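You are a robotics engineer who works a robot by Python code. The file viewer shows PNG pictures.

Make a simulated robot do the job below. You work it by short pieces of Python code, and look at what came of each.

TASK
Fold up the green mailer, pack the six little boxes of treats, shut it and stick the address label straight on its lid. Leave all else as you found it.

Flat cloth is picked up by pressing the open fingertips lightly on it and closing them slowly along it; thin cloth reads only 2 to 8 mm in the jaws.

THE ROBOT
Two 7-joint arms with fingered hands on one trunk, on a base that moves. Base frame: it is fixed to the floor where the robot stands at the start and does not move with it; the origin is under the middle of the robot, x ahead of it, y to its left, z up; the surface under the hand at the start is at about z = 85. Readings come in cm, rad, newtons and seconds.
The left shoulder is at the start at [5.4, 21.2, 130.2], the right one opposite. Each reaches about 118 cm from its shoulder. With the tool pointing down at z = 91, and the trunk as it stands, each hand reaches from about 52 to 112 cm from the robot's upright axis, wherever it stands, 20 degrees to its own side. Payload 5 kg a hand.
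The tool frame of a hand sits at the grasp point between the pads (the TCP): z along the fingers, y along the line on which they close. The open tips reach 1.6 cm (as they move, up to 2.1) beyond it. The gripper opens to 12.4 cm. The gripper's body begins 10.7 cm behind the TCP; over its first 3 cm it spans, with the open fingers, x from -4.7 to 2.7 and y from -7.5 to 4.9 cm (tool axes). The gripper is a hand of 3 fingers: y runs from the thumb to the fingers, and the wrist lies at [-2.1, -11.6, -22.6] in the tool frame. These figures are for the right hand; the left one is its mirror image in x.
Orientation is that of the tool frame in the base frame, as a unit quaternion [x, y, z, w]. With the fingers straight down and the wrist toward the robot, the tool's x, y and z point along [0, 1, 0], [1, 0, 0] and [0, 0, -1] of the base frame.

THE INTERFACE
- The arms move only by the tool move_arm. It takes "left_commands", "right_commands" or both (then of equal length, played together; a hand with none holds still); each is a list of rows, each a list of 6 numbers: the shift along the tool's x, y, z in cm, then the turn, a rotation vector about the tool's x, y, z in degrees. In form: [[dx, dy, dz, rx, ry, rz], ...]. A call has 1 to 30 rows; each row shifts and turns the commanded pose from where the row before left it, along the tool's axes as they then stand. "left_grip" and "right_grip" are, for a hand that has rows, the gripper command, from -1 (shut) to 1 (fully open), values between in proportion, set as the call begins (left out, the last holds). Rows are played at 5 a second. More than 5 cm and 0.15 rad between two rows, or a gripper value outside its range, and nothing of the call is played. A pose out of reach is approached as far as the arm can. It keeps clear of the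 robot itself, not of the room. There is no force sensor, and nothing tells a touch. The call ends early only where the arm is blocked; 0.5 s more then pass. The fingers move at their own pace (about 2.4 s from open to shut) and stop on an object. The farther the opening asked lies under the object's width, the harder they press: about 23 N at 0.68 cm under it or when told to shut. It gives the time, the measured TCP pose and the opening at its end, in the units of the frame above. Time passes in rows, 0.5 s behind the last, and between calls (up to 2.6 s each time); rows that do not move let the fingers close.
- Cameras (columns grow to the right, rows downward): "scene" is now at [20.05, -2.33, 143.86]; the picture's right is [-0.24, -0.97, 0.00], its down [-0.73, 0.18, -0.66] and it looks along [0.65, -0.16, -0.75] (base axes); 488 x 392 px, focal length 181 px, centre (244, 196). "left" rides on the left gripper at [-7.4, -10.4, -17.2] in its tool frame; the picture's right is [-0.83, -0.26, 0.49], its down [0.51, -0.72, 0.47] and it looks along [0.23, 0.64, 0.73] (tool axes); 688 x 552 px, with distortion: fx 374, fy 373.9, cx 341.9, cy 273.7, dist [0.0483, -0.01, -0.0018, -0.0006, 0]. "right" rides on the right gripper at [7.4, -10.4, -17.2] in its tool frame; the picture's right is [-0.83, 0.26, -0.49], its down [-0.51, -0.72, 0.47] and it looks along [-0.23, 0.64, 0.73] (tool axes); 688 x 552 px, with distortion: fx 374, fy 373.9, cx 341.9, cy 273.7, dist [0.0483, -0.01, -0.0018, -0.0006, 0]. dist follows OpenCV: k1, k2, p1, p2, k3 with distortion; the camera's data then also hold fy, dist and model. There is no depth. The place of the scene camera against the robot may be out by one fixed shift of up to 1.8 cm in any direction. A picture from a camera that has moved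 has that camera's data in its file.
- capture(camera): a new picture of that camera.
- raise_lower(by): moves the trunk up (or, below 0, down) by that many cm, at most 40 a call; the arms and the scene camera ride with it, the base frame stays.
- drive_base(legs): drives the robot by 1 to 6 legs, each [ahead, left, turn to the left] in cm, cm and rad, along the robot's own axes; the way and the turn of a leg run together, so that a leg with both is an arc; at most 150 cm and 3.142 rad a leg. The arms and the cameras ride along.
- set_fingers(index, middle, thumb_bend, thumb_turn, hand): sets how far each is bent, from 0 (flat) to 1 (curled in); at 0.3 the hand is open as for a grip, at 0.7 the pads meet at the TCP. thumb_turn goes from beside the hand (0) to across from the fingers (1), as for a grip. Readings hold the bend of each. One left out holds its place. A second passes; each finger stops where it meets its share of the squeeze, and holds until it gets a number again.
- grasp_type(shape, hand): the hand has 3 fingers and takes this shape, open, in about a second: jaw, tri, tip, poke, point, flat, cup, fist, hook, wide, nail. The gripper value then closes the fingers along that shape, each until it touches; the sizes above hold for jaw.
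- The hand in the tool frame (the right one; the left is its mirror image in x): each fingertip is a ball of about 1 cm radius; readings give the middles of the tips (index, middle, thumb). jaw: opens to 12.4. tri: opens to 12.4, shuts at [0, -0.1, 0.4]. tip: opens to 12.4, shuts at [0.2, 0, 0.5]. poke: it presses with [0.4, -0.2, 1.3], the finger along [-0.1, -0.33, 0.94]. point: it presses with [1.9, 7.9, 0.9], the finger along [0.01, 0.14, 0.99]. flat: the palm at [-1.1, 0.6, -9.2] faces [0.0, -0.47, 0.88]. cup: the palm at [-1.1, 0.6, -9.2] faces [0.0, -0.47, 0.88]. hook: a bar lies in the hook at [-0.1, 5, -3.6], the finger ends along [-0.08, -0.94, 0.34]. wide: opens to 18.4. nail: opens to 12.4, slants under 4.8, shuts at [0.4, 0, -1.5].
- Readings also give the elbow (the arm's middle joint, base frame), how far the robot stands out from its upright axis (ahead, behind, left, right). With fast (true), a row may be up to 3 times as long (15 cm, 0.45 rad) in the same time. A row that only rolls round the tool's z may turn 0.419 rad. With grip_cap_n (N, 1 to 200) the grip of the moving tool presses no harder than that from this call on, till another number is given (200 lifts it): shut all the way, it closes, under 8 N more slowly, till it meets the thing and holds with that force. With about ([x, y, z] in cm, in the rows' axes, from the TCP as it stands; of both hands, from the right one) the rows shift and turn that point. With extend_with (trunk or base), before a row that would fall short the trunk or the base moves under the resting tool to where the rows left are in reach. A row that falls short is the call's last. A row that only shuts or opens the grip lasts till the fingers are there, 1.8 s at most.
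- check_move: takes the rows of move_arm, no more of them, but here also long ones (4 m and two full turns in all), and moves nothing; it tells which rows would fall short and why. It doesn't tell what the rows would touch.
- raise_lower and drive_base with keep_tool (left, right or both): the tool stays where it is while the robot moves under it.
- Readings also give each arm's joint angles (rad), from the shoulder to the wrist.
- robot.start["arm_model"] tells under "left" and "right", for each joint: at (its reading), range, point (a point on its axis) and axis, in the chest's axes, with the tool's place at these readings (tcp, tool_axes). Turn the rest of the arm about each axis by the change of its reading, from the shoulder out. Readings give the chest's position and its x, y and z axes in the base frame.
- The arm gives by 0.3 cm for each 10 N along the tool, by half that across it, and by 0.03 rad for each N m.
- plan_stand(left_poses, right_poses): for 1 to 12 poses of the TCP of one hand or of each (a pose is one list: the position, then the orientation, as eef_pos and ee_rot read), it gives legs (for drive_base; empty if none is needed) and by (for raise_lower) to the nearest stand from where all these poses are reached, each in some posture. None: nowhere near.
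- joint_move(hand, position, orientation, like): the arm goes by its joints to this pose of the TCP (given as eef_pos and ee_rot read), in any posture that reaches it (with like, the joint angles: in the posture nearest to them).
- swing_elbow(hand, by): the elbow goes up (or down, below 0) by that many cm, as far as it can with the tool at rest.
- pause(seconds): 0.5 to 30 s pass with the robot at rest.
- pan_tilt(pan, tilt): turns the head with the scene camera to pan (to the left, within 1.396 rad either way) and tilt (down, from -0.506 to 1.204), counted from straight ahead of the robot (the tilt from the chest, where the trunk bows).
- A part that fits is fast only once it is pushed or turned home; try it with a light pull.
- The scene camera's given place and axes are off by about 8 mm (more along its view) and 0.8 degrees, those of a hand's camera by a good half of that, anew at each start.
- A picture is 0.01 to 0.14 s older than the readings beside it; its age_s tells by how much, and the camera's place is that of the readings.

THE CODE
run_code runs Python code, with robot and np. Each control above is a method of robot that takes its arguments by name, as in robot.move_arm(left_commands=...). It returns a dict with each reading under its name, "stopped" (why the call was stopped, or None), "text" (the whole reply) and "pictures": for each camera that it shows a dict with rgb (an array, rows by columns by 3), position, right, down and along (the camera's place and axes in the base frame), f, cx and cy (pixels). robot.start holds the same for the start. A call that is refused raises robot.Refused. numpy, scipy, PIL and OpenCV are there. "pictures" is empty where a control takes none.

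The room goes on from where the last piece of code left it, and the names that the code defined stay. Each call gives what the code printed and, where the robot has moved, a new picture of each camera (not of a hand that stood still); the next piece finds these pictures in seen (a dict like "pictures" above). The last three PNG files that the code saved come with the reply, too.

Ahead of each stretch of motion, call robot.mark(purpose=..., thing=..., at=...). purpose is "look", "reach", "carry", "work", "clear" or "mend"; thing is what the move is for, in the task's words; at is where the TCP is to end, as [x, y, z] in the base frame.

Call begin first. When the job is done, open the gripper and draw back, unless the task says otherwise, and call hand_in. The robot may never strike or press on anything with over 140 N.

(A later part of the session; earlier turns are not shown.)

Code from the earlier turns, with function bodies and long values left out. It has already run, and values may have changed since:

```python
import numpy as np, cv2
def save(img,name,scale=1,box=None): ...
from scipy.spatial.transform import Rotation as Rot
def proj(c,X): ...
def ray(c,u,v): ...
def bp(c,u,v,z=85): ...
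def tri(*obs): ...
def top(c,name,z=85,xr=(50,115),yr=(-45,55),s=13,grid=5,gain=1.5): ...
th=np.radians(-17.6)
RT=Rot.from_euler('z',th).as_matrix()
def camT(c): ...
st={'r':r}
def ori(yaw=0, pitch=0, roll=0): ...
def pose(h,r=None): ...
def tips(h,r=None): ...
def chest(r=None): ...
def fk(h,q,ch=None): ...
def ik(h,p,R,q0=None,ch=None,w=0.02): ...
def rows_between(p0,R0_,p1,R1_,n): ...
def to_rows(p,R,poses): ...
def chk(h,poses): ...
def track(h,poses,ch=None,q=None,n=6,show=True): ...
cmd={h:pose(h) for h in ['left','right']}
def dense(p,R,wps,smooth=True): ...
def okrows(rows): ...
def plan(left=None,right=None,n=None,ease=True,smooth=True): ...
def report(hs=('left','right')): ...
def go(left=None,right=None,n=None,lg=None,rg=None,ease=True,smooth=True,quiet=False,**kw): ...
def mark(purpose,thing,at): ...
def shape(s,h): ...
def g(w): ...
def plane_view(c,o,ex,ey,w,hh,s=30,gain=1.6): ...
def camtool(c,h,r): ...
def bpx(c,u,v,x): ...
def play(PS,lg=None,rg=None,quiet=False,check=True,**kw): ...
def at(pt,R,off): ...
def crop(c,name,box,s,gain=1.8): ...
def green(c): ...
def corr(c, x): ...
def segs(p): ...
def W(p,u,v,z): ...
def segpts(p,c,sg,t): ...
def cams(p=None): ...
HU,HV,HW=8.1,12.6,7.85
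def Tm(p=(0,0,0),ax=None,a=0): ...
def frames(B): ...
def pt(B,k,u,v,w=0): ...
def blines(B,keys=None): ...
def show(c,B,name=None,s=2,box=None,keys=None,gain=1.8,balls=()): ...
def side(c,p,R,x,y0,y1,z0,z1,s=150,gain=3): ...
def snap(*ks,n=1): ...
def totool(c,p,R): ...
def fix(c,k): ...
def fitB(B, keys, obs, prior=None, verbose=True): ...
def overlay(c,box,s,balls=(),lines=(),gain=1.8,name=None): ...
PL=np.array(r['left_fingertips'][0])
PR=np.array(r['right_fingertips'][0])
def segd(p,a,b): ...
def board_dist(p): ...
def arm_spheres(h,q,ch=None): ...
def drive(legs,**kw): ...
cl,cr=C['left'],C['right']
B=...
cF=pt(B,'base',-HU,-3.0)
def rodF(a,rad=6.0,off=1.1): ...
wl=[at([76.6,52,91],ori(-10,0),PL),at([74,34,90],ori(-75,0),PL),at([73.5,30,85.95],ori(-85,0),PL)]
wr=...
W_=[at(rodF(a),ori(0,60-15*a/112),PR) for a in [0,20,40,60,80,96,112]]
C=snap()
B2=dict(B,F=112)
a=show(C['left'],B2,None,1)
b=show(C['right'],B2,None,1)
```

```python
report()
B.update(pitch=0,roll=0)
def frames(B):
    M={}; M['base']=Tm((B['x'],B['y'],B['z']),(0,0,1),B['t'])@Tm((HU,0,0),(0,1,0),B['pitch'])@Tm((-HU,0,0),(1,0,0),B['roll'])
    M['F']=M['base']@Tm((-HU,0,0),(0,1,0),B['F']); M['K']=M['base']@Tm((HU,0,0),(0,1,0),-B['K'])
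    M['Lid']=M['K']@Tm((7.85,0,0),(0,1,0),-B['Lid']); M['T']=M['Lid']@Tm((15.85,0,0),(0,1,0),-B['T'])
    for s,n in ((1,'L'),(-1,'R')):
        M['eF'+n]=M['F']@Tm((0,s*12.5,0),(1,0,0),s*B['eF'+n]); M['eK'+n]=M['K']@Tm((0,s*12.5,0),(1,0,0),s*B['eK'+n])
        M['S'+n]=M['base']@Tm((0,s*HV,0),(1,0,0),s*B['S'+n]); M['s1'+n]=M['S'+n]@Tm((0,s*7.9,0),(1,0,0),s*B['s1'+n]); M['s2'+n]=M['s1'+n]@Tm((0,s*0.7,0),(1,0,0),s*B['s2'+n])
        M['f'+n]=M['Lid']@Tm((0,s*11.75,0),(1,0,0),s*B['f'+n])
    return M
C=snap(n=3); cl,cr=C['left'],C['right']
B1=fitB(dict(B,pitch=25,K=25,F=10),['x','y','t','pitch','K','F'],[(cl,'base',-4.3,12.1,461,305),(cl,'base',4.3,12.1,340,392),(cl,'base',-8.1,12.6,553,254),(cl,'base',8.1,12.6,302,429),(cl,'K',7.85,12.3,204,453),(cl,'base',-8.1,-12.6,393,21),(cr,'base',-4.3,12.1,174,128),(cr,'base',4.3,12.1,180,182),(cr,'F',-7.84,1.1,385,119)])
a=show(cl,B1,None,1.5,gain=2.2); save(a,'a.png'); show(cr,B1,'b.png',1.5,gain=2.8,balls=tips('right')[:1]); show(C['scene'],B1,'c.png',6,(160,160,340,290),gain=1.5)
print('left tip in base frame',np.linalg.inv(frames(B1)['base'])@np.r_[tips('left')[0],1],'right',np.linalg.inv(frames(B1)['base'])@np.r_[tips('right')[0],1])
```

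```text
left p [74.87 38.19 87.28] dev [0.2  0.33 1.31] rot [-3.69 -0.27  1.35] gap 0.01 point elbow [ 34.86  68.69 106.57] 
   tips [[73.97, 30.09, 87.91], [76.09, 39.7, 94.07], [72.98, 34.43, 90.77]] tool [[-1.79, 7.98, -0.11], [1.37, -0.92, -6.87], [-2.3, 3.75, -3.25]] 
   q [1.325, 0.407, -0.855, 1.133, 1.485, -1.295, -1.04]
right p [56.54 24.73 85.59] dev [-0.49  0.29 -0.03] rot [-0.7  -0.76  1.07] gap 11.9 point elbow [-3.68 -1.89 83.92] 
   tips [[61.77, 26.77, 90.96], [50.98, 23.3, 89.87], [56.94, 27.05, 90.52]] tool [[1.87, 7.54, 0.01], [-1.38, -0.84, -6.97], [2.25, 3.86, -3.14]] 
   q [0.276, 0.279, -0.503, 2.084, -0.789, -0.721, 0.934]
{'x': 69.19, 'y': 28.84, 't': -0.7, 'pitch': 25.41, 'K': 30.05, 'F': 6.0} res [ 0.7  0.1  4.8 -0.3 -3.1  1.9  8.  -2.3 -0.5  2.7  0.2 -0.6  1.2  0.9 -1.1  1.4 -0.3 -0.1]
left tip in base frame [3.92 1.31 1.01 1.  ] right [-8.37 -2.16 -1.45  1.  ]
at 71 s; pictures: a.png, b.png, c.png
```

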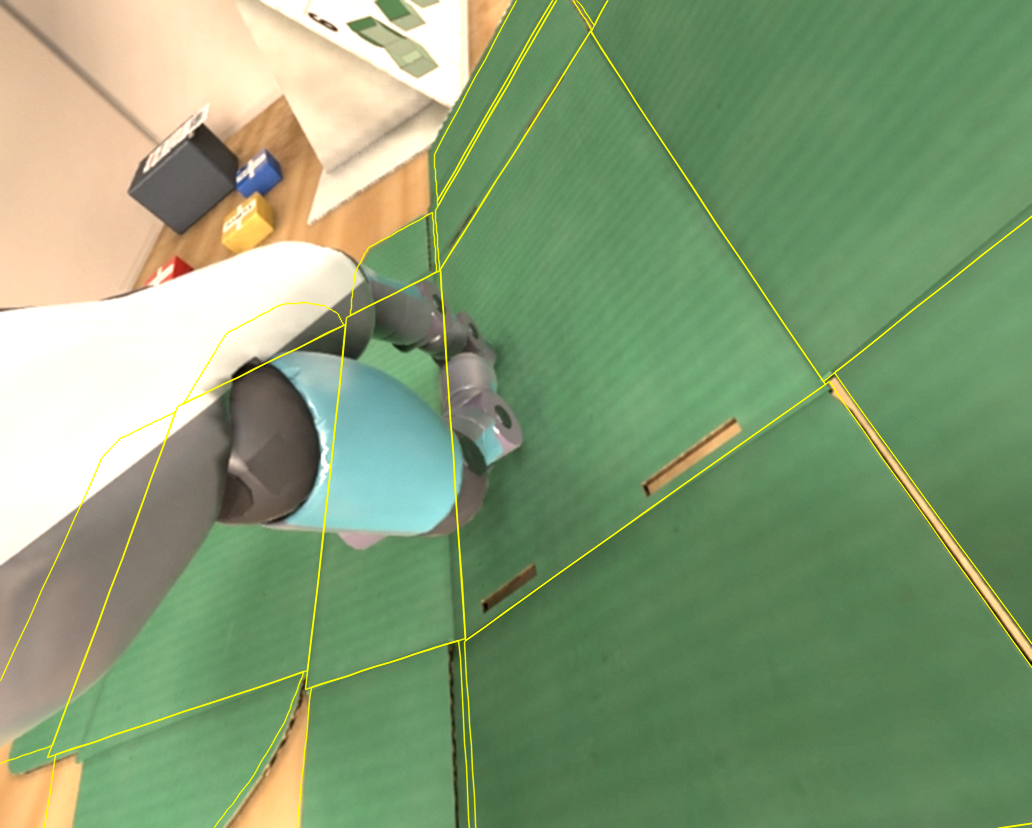

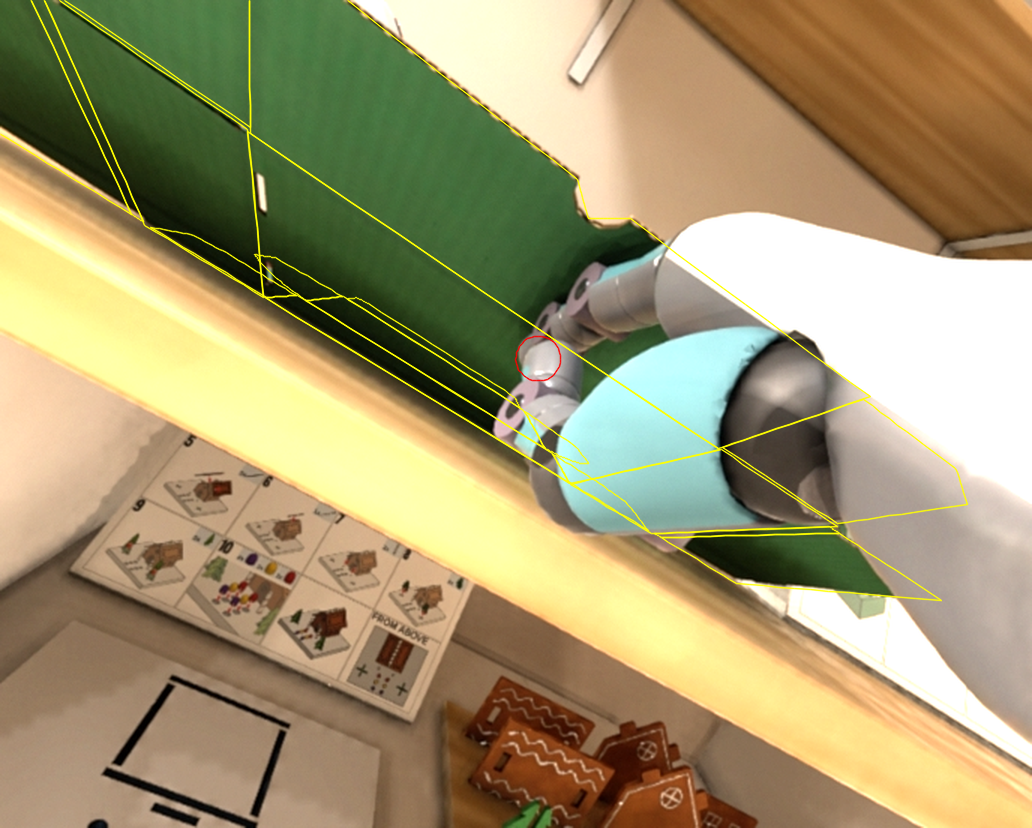

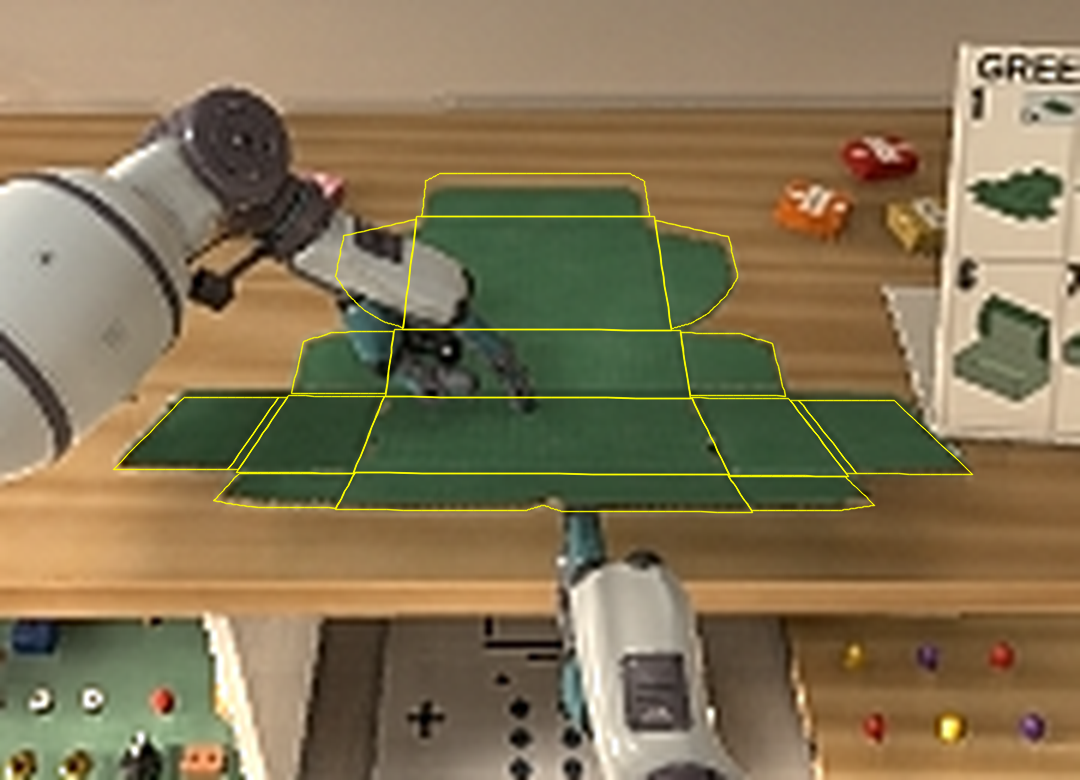

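```python
B=B1; cK=pt(B,'base',HU,0); print(cK)
mark('work','green mailer back wall',[81,38,85.8])
r=go(left=[at([74,30,89.5],ori(-85,0),PL),at([79,30,89],ori(-85,0),PL),at([80,30,85.8],ori(-85,0),PL)],n=7)
def rodB(a,rad=16.0,off=1.2):
    t=np.radians(a); return np.array([cK[0]-rad*np.cos(t)-off*np.sin(t),26.4,85.2+rad*np.sin(t)-off*np.cos(t)])
r=go(right=[at(rodB(a,15.7),ori(0,45),PR) for a in [35,50,65]],n=8); report(['left'])
C=snap(); B2=dict(B,pitch=65,K=65); a=show(C['left'],B2,None,1); b=show(C['right'],B2,None,1); save(np.hstack([a,b]),'a.png'); show(C['scene'],B2,'c.png',6,(160,160,340,290),gain=1.5);
```

```text
[77.29 28.74 85.2 ]
rows 7
left p [80.99 38.18 86.22] dev [-0.18  0.31  0.4 ] rot [-0.97 -0.43  0.08] gap 0.01 point elbow [ 39.2   62.2  110.41] 
   tips [[79.66, 30.17, 86.31], [82.22, 39.33, 93.08], [79.0, 34.29, 89.52]] tool [[-2.03, 7.86, 0.04], [1.37, -0.92, -6.87], [-2.3, 3.75, -3.25]] 
   q [1.442, 0.26, -0.857, 0.787, 1.457, -1.33, -1.223]
rows 8
right p [63.6  24.82 93.4 ] dev [-0.4   0.36  0.03] rot [-0.47 -0.24  0.75] gap 0.01 point elbow [ 6.5  -2.   84.45] 
   tips [[69.01, 26.84, 98.75], [58.08, 23.41, 97.72], [64.06, 27.12, 98.33]] tool [[1.9, 7.64, 0.08], [-1.38, -0.84, -6.97], [2.25, 3.86, -3.14]] 
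   q [0.49, 0.283, -0.511, 2.079, -0.565, -0.867, 0.789]
left p [81.09 38.01 86.26] dev [-0.08  0.15  0.44] rot [-1.19 -0.47  0.31] gap 0.01 point elbow [ 39.01  62.22 109.91] 
   tips [[80.05, 30.0, 86.4], [82.32, 39.19, 93.12], [79.12, 34.13, 89.58]] tool [[-1.78, 7.88, 0.02], [1.37, -0.92, -6.87], [-2.3, 3.75, -3.25]] 
   q [1.44, 0.262, -0.855, 0.792, 1.457, -1.325, -1.218]
at 75 s; pictures: scene, right, left, a.png, c.png
```

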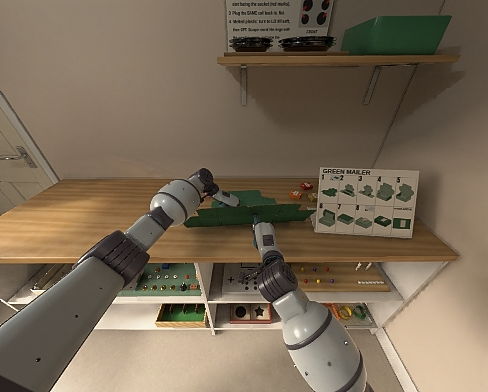

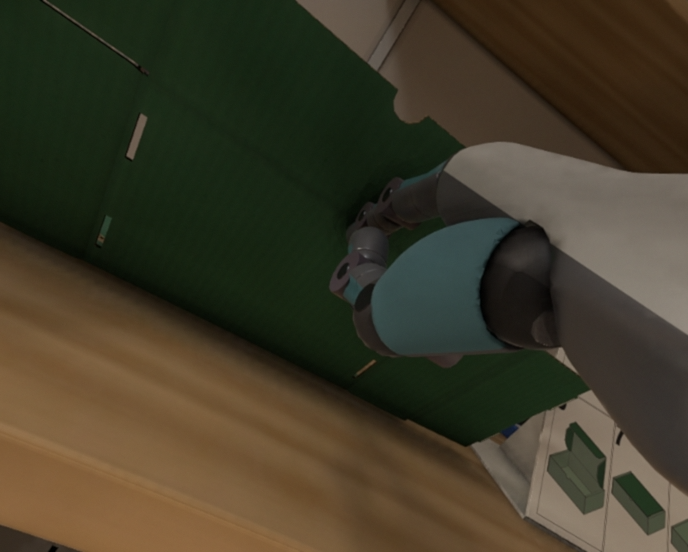

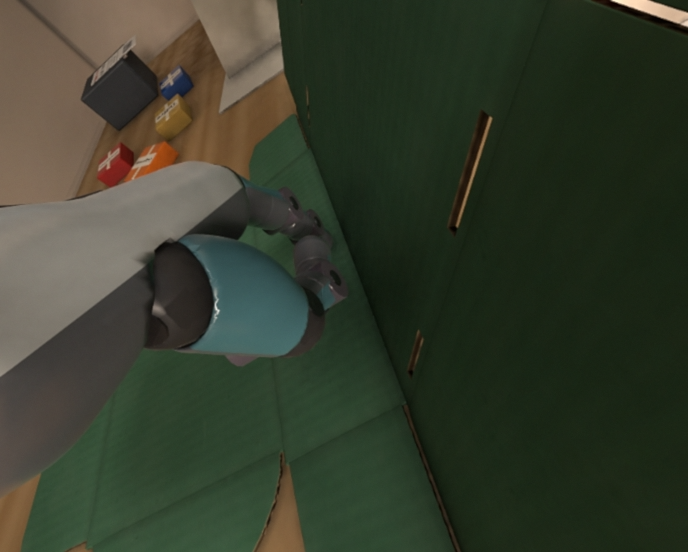

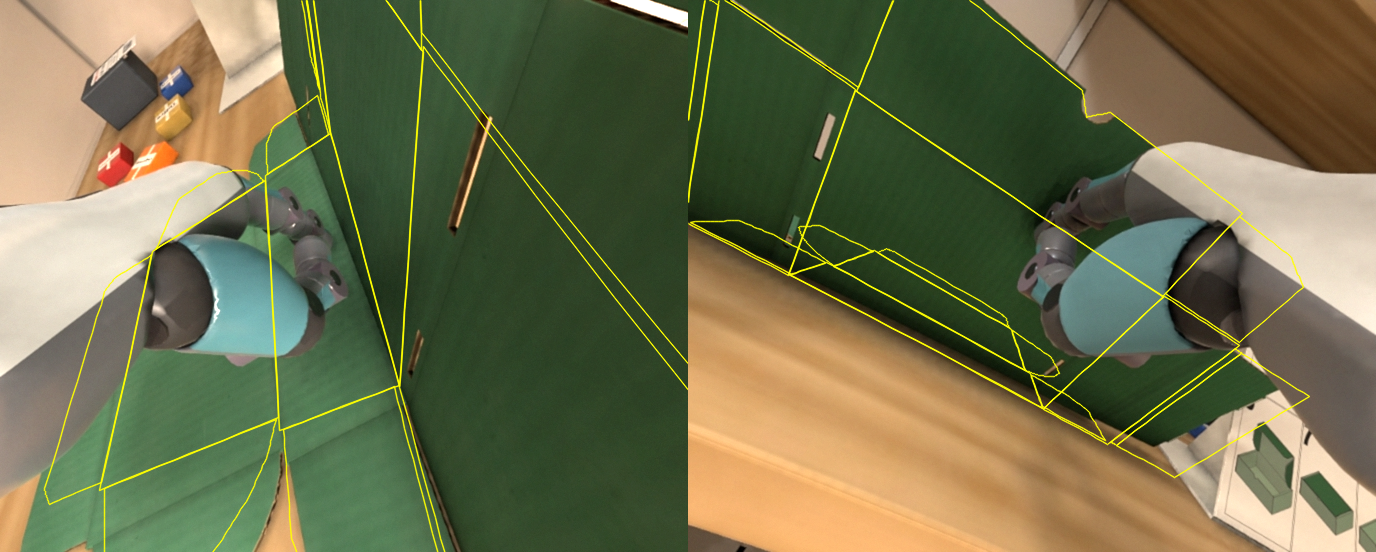

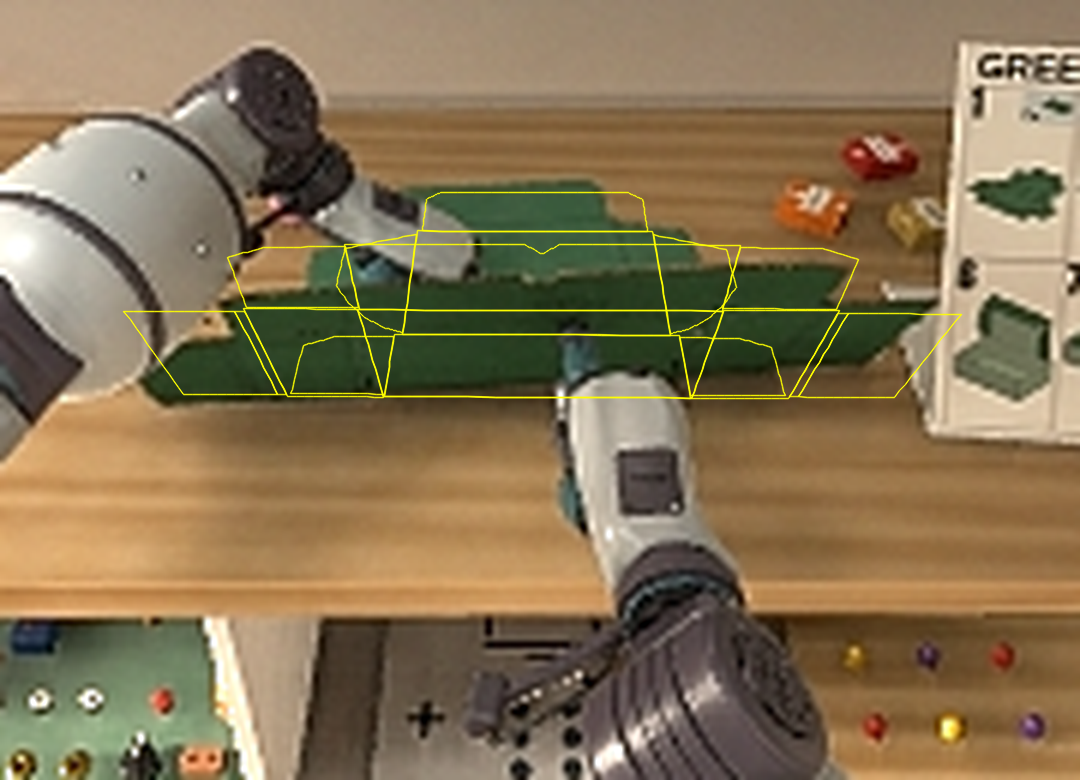

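```python
cl,cr=C['left'],C['right']
B=fitB(dict(B,pitch=62,K=62,t=6),['x','y','t','pitch','K','F'],[(cl,'base',-4.3,12.1,470,171),(cl,'base',4.3,12.1,416,353),(cl,'base',8.1,12.6,405,405),(cl,'K',7.85,12.3,283,455),(cl,'base',8.1,-12.6,311,148),(cl,'eKR',0.3,-7.75,295,116),(cr,'base',-4.3,12.1,137,137),(cr,'base',4.3,12.1,104,231),(cr,'base',4.3,-12.1,365,368),(cr,'F',-7.84,1.1,393,87),(cr,'F',-7.84,-1.1,429,116),(cr,'base',-8.1,12.6,147,73)])
print('right panel tip',pt(B,'s2R',7.75,-7.9),pt(B,'s2R',-7.75,-7.9),board_dist(pt(B,'s2R',7.75,-7.9)),board_dist(pt(B,'s2R',-7.75,-7.9)),'lid flap L',pt(B,'fL',12.8,6.84),pt(B,'T',7.1,9.9))
mark('clear','green mailer',[52,25,88])
r=go(right=[at([63,26.6,94.5],ori(0,47),PR),at([56,26.5,90.5],ori(0,50),PR)],n=6)
C=snap(n=2); a=show(C['left'],B,None,1); b=show(C['right'],B,None,1); save(np.hstack([a,b]),'a.png')
```

```text
{'x': 69.73, 'y': 29.11, 't': 5.64, 'pitch': 61.26, 'K': 69.36, 'F': 7.22} res [-0.9 15.2 10.7  0.7 16.2 -3.7 -0.1  0.1  4.2  2.3  2.6 -0.5 -0.   7.9 -3.7  7.8 -4.3  4.2 -0.3  7.4 -8.5  2.1  1.6 11.9]
right panel tip [80.49  0.93 85.51] [73.07  0.2  99.1 ] 6.9603758846281485 7.668892426249352 lid flap L [96.31 50.42 88.11] [107.17  42.76  89.54]
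rows 6
right p [50.87 24.83 84.35] dev [-0.07  0.27 -0.14] rot [-0.06 -0.28  0.5 ] gap 11.89 point elbow [-11.43  -0.13  84.07] 
   tips [[55.75, 26.66, 90.35], [44.99, 23.41, 88.16], [50.9, 27.09, 89.32]] tool [[1.78, 7.75, -0.07], [-1.38, -0.84, -6.97], [2.25, 3.86, -3.14]] 
   q [0.101, 0.237, -0.471, 2.126, -1.07, -0.592, 1.11]
at 77 s; pictures: scene, right, left, a.png
```

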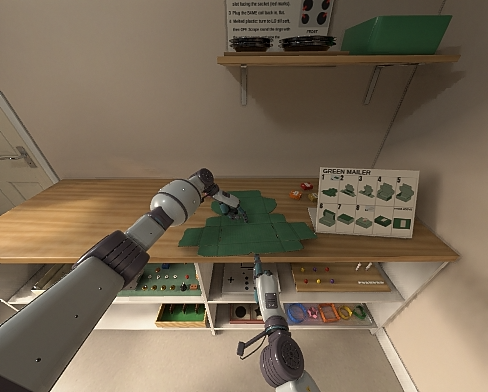

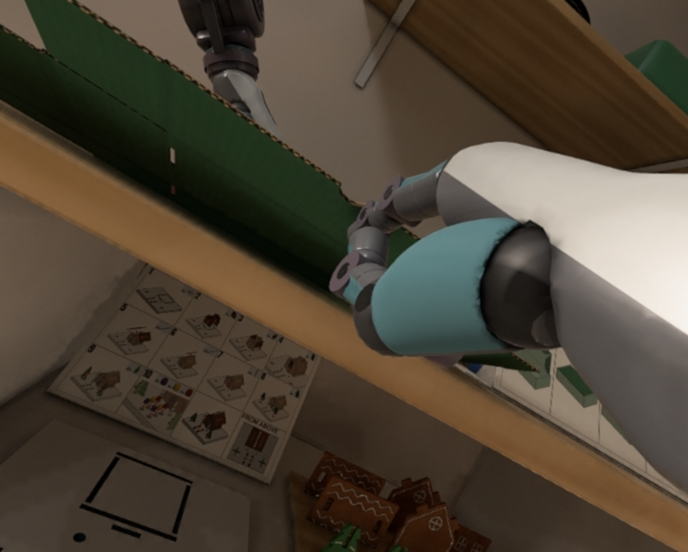

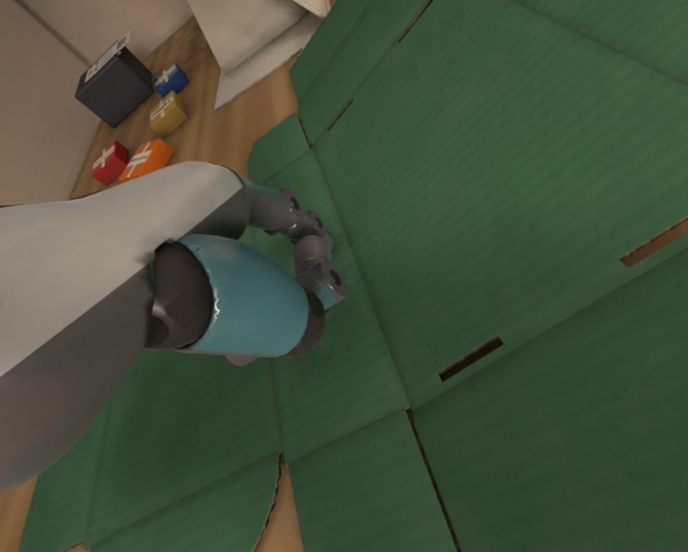

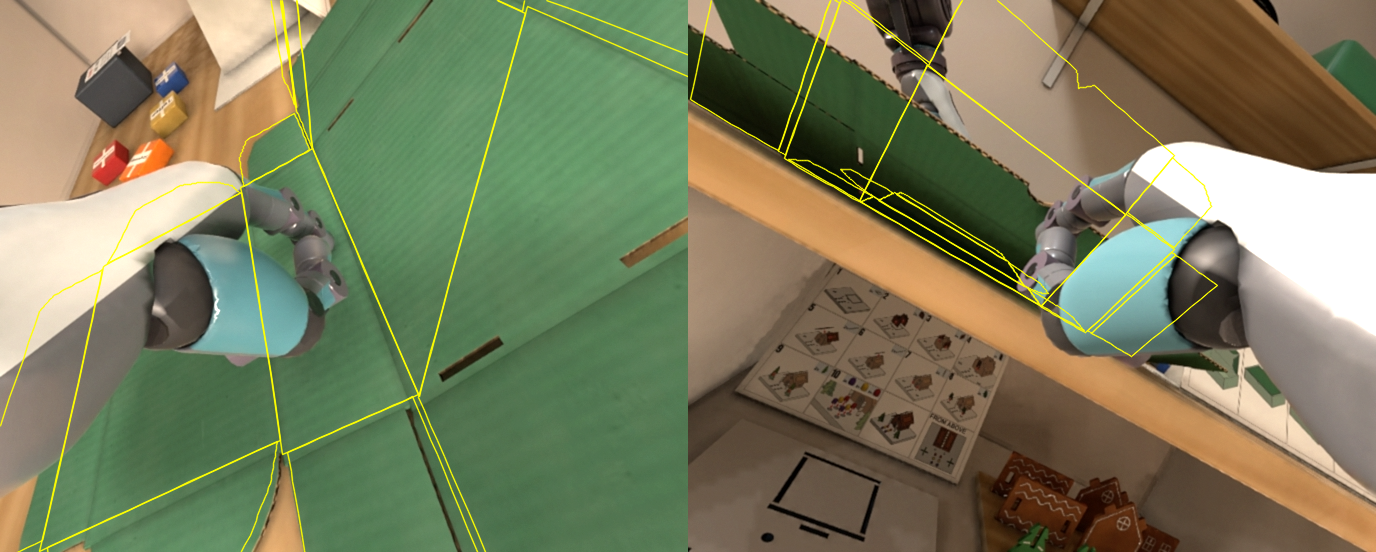

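```python
cl,cr=C['left'],C['right']
B=fitB(dict(B,pitch=18,K=18,t=6),['x','y','z','t','pitch','K','F'],[(cl,'base',4.3,12.1,471,359),(cl,'base',8.1,12.6,409,409),(cl,'K',7.85,12.3,283,455),(cl,'base',8.1,-12.6,311,148),(cl,'base',4.3,-12.1,340,115),(cl,'base',-4.3,-12.1,416,20),(cl,'base',-2.65,12.1,623,262),(cr,'base',-4.3,12.1,173,155),(cr,'base',4.3,12.1,173,189),(cr,'F',-7.84,1.1,340,183),(cr,'base',-8.1,12.6,166,131)])
print('rod in F frame',np.linalg.inv(frames(B)['F'])@np.r_[tips('right')[0],1]); report()
show(cl,B,'a.png',1.5,gain=2.0); show(cr,B,'b.png',3,(200,100,520,330),gain=3,balls=tips('right')[:1]); show(C['scene'],B,'c.png',6,(160,160,340,290),gain=1.5);
```

```text
{'x': 69.84, 'y': 29.7, 'z': 85.51, 't': 4.31, 'pitch': 16.12, 'K': 16.81, 'F': 1.68} res [-1.8 -1.7  2.5 -3.4 -0.4  4.8  1.2 -1.8  0.7  0.6 -0.5  3.7 -0.2  0.3 -0.1  0.   0.7 -0.6 -0.4 -0.2 -0.4 -1.2]
rod in F frame [-6.59 -1.97 -1.75  1.  ]
left p [81.02 38.28 86.1 ] dev [-0.15  0.42  0.28] rot [-0.47 -0.56  0.08] gap 11.87 point elbow [ 39.4   62.32 109.86] 
   tips [[79.89, 30.43, 86.19], [82.23, 39.37, 92.97], [79.03, 34.37, 89.36]] tool [[-1.82, 7.72, -0.04], [1.37, -0.92, -6.87], [-2.3, 3.75, -3.25]] 
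   q [1.44, 0.262, -0.86, 0.794, 1.452, -1.326, -1.218]
right p [50.87 24.83 84.35] dev [-0.07  0.27 -0.14] rot [-0.06 -0.28  0.5 ] gap 11.89 point elbow [-11.43  -0.13  84.07] 
   tips [[55.75, 26.66, 90.35], [44.99, 23.41, 88.16], [50.9, 27.09, 89.32]] tool [[1.78, 7.75, -0.07], [-1.38, -0.84, -6.97], [2.25, 3.86, -3.14]] 
   q [0.101, 0.237, -0.471, 2.126, -1.07, -0.592, 1.11]
at 77 s; pictures: a.png, b.png, c.png
```

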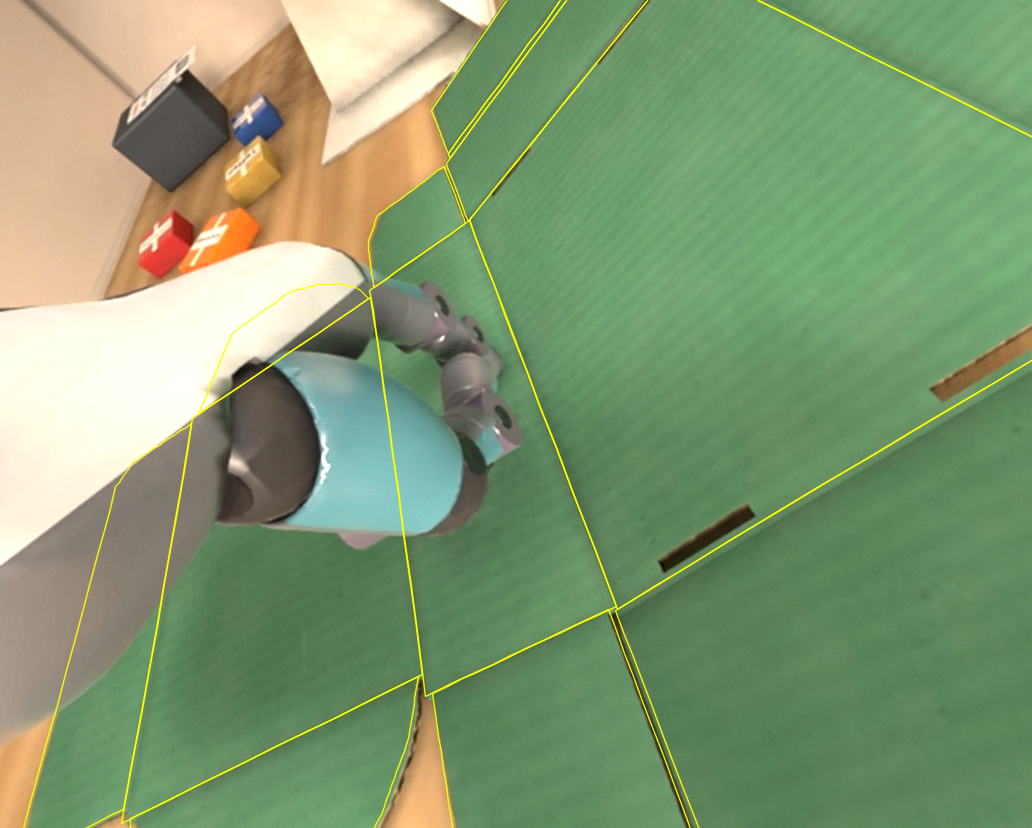

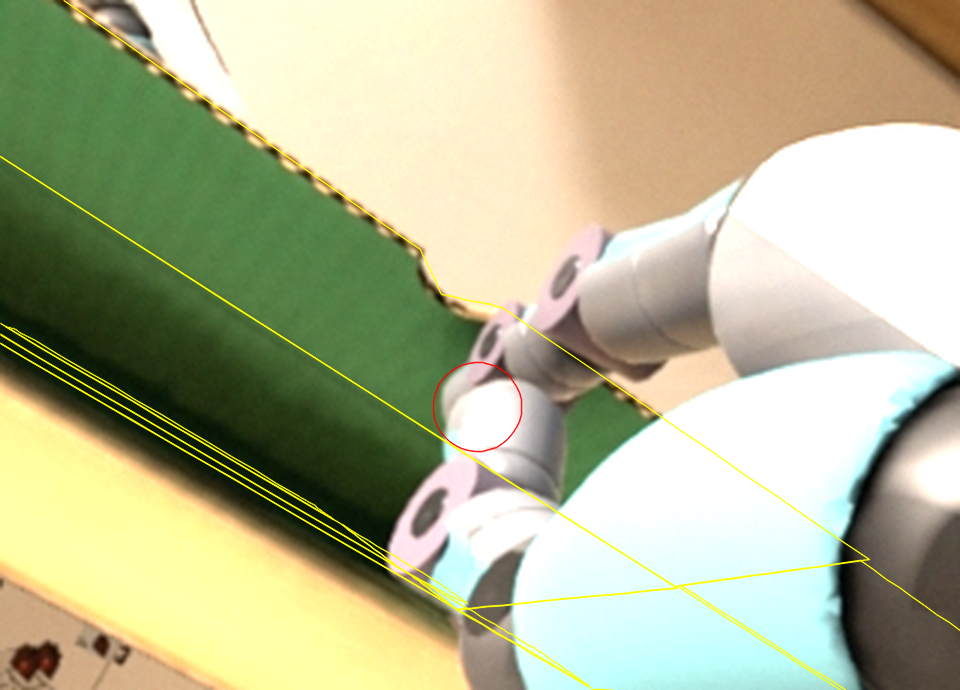

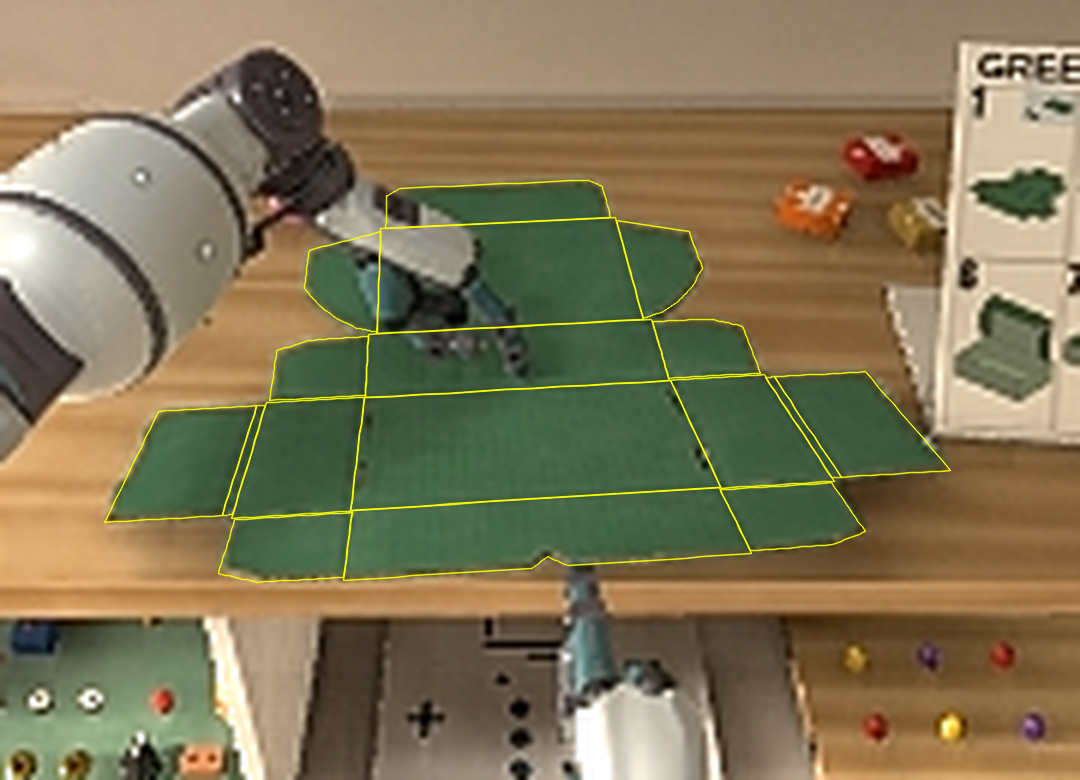

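```python
mark('reach','green mailer front wall',[51,25,76])
r=go(right=[at([55,26.8,82.3],ori(0,60),PR)],n=5)
C=snap(n=2); B2=dict(B,pitch=5,K=5); a=show(C['left'],B2,None,1); b=show(C['right'],B2,None,1); save(np.hstack([a,b]),'a.png')
```

```text
rows 5
right p [50.84 25.12 75.46] dev [-0.22  0.26 -0.04] rot [-0.01 -0.58  0.35] gap 11.89 point elbow [-10.4   -2.25  84.65] 
   tips [[54.58, 26.92, 82.24], [44.37, 23.7, 78.15], [49.99, 27.37, 80.36]] tool [[1.78, 7.75, -0.07], [-1.38, -0.84, -6.97], [2.25, 3.86, -3.14]] 
   q [0.133, 0.288, -0.565, 1.82, -1.82, -0.651, 1.92]
at 78 s; pictures: scene, right, a.png
```

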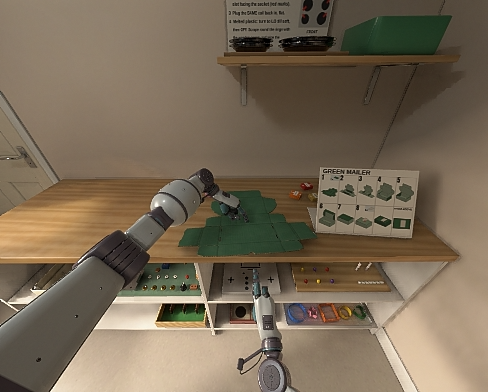

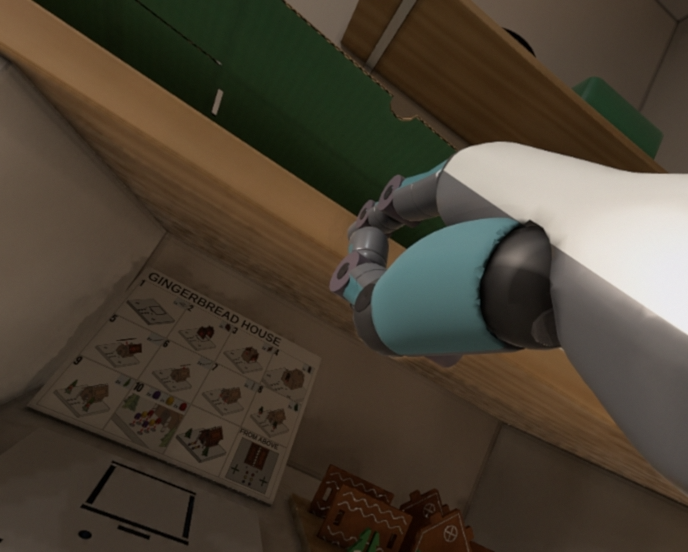

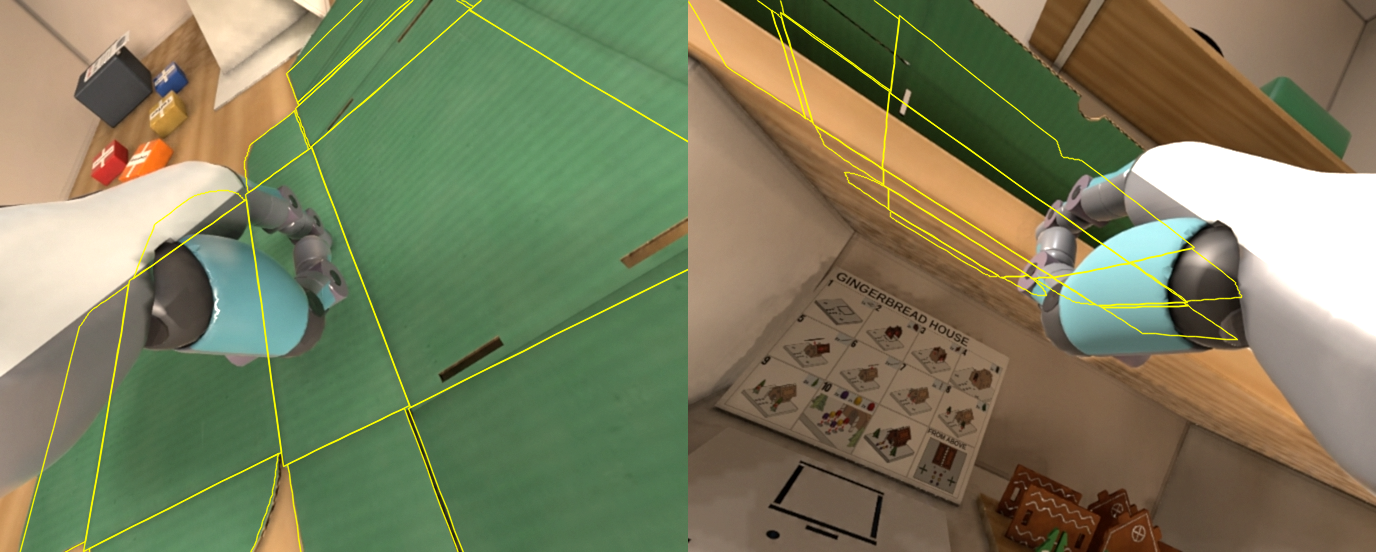

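```python
Bf=dict(B,pitch=0,z=85.2); hp=pt(Bf,'base',-0.4,0.5); print(hp)
mark('reach','green mailer',[hp[0],hp[1],86.1])
r=go(left=[at([77.5,28,94],ori(-85,0),PL)],n=4,quiet=True)
shape('jaw','left')
r=go(left=[([hp[0]+0.3,hp[1],91],ori(-86,0)),([hp[0]+0.15,hp[1]-0.2,86.0],ori(-86,0))],n=8)
C=snap(n=2); B2=dict(Bf,K=16); show(C['left'],B2,'a.png',1.5); show(C['scene'],B2,'c.png',6,(160,160,340,290),gain=1.5);
```

```text
[69.4  30.16 85.2 ]
rows 8
left p [69.33 30.13 86.63] dev [-0.22  0.17  0.63] rot [-1.29 -0.6   0.27] gap 12.18 jaw elbow [ 34.05  67.46 104.24] 
   tips [[69.01, 22.96, 86.38], [71.49, 23.23, 86.26], [68.82, 37.27, 86.38]] tool [[-0.86, 7.12, 0.41], [1.63, 7.04, 0.55], [0.02, -7.16, 0.08]] 
   q [1.281, 0.377, -0.915, 1.316, 1.381, -1.267, -0.869]
at 82 s; pictures: scene, left, a.png, c.png
```

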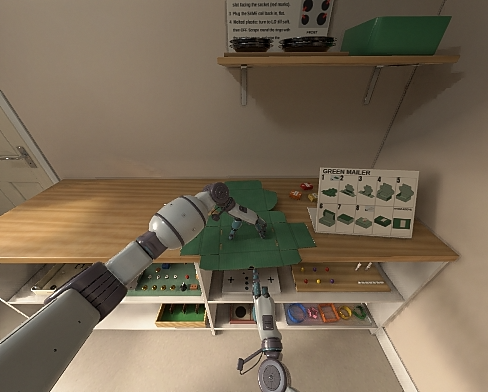

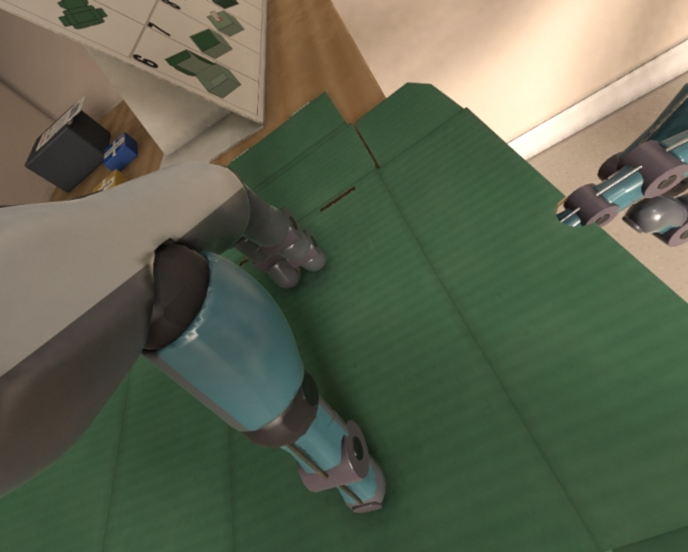

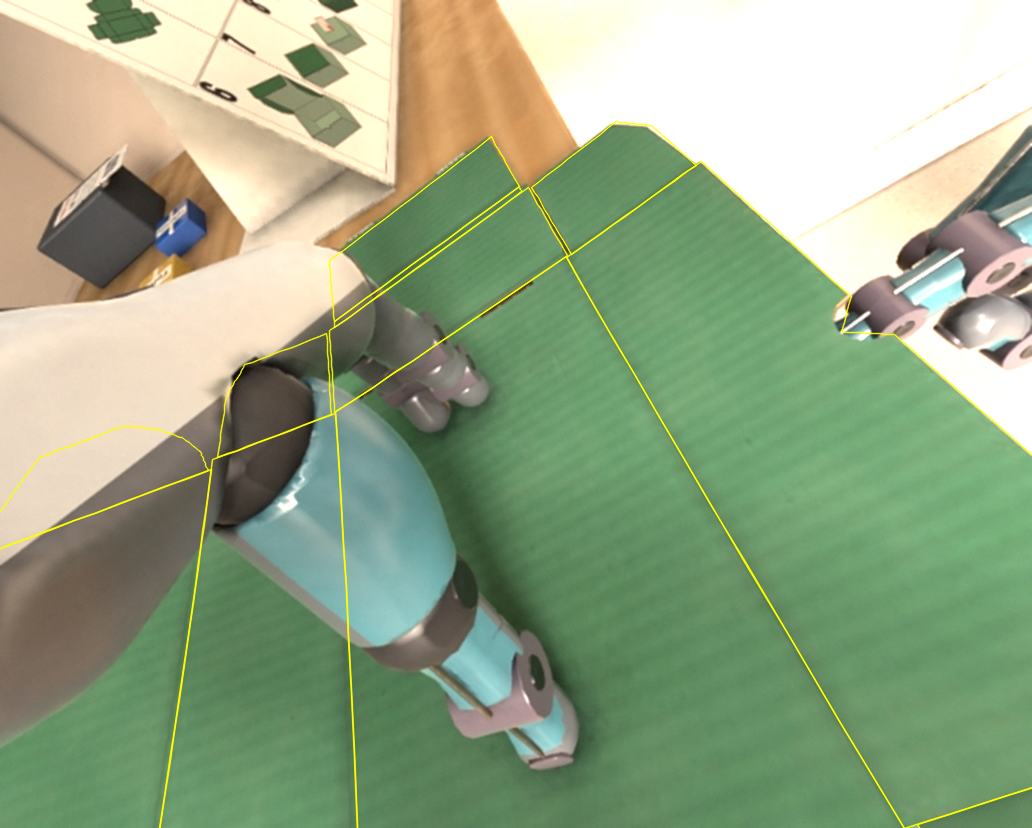

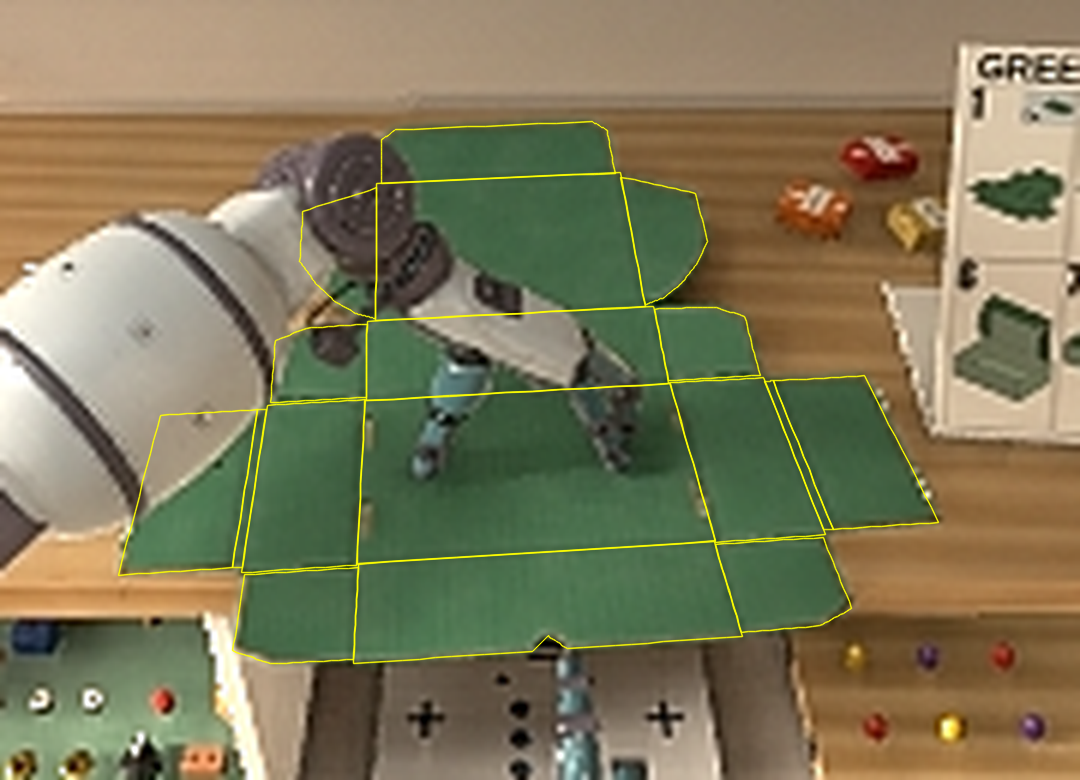

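```python
B=dict(Bf,K=16,F=0); cF=pt(B,'base',-HU,-2.6); print(cF)
def rodF(a,rad=6.2,off=1.1):
    t=np.radians(a); return pt(B,'base',-HU-rad*np.cos(t)-off*np.sin(t),-2.6,rad*np.sin(t)-off*np.cos(t))+[0.25,0,0]
mark('work','green mailer front wall',at(rodF(125),ori(4,42),PR)[0])
z0=pose('left')[0][2]
r=go(right=[at(rodF(a),ori(4*a/125,60-18*a/125),PR) for a in [0,20,40,60]],n=7); report(['left'])
if pose('left')[0][2]-z0<0.35:
    r=go(right=[at(rodF(a),ori(4*a/125,60-18*a/125),PR) for a in [80,100,114,125]],n=7); report(['left'])
C=snap(n=2); B2=dict(B,F=125); show(C['left'],B2,'a.png',1.5); show(C['scene'],B2,'c.png',6,(160,160,340,290),gain=1.5);
```

```text
[61.96 26.49 85.2 ]
rows 7
right p [52.93 24.47 83.73] dev [-0.39  0.38 -0.16] rot [-0.53 -0.03  0.46] gap 11.89 point elbow [-9.41 -1.51 83.97] 
   tips [[57.51, 26.49, 89.36], [47.02, 22.88, 87.44], [52.79, 26.76, 88.68]] tool [[1.78, 7.32, 0.12], [-1.38, -0.84, -6.97], [2.25, 3.86, -3.14]] 
   q [0.148, 0.272, -0.469, 2.077, -1.065, -0.557, 1.152]
left p [69.45 30.19 87.01] dev [-0.1   0.23  1.01] rot [-1.72 -0.79  0.5 ] gap 12.22 jaw elbow [ 34.15  67.38 104.39] 
   tips [[69.16, 23.02, 86.81], [71.65, 23.13, 86.73], [68.91, 37.33, 86.71]] tool [[-0.86, 7.12, 0.41], [1.63, 7.2, 0.52], [0.02, -7.16, 0.08]] 
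   q [1.281, 0.38, -0.911, 1.321, 1.382, -1.265, -0.867]
at 84 s; pictures: scene, right, left, a.png, c.png
```

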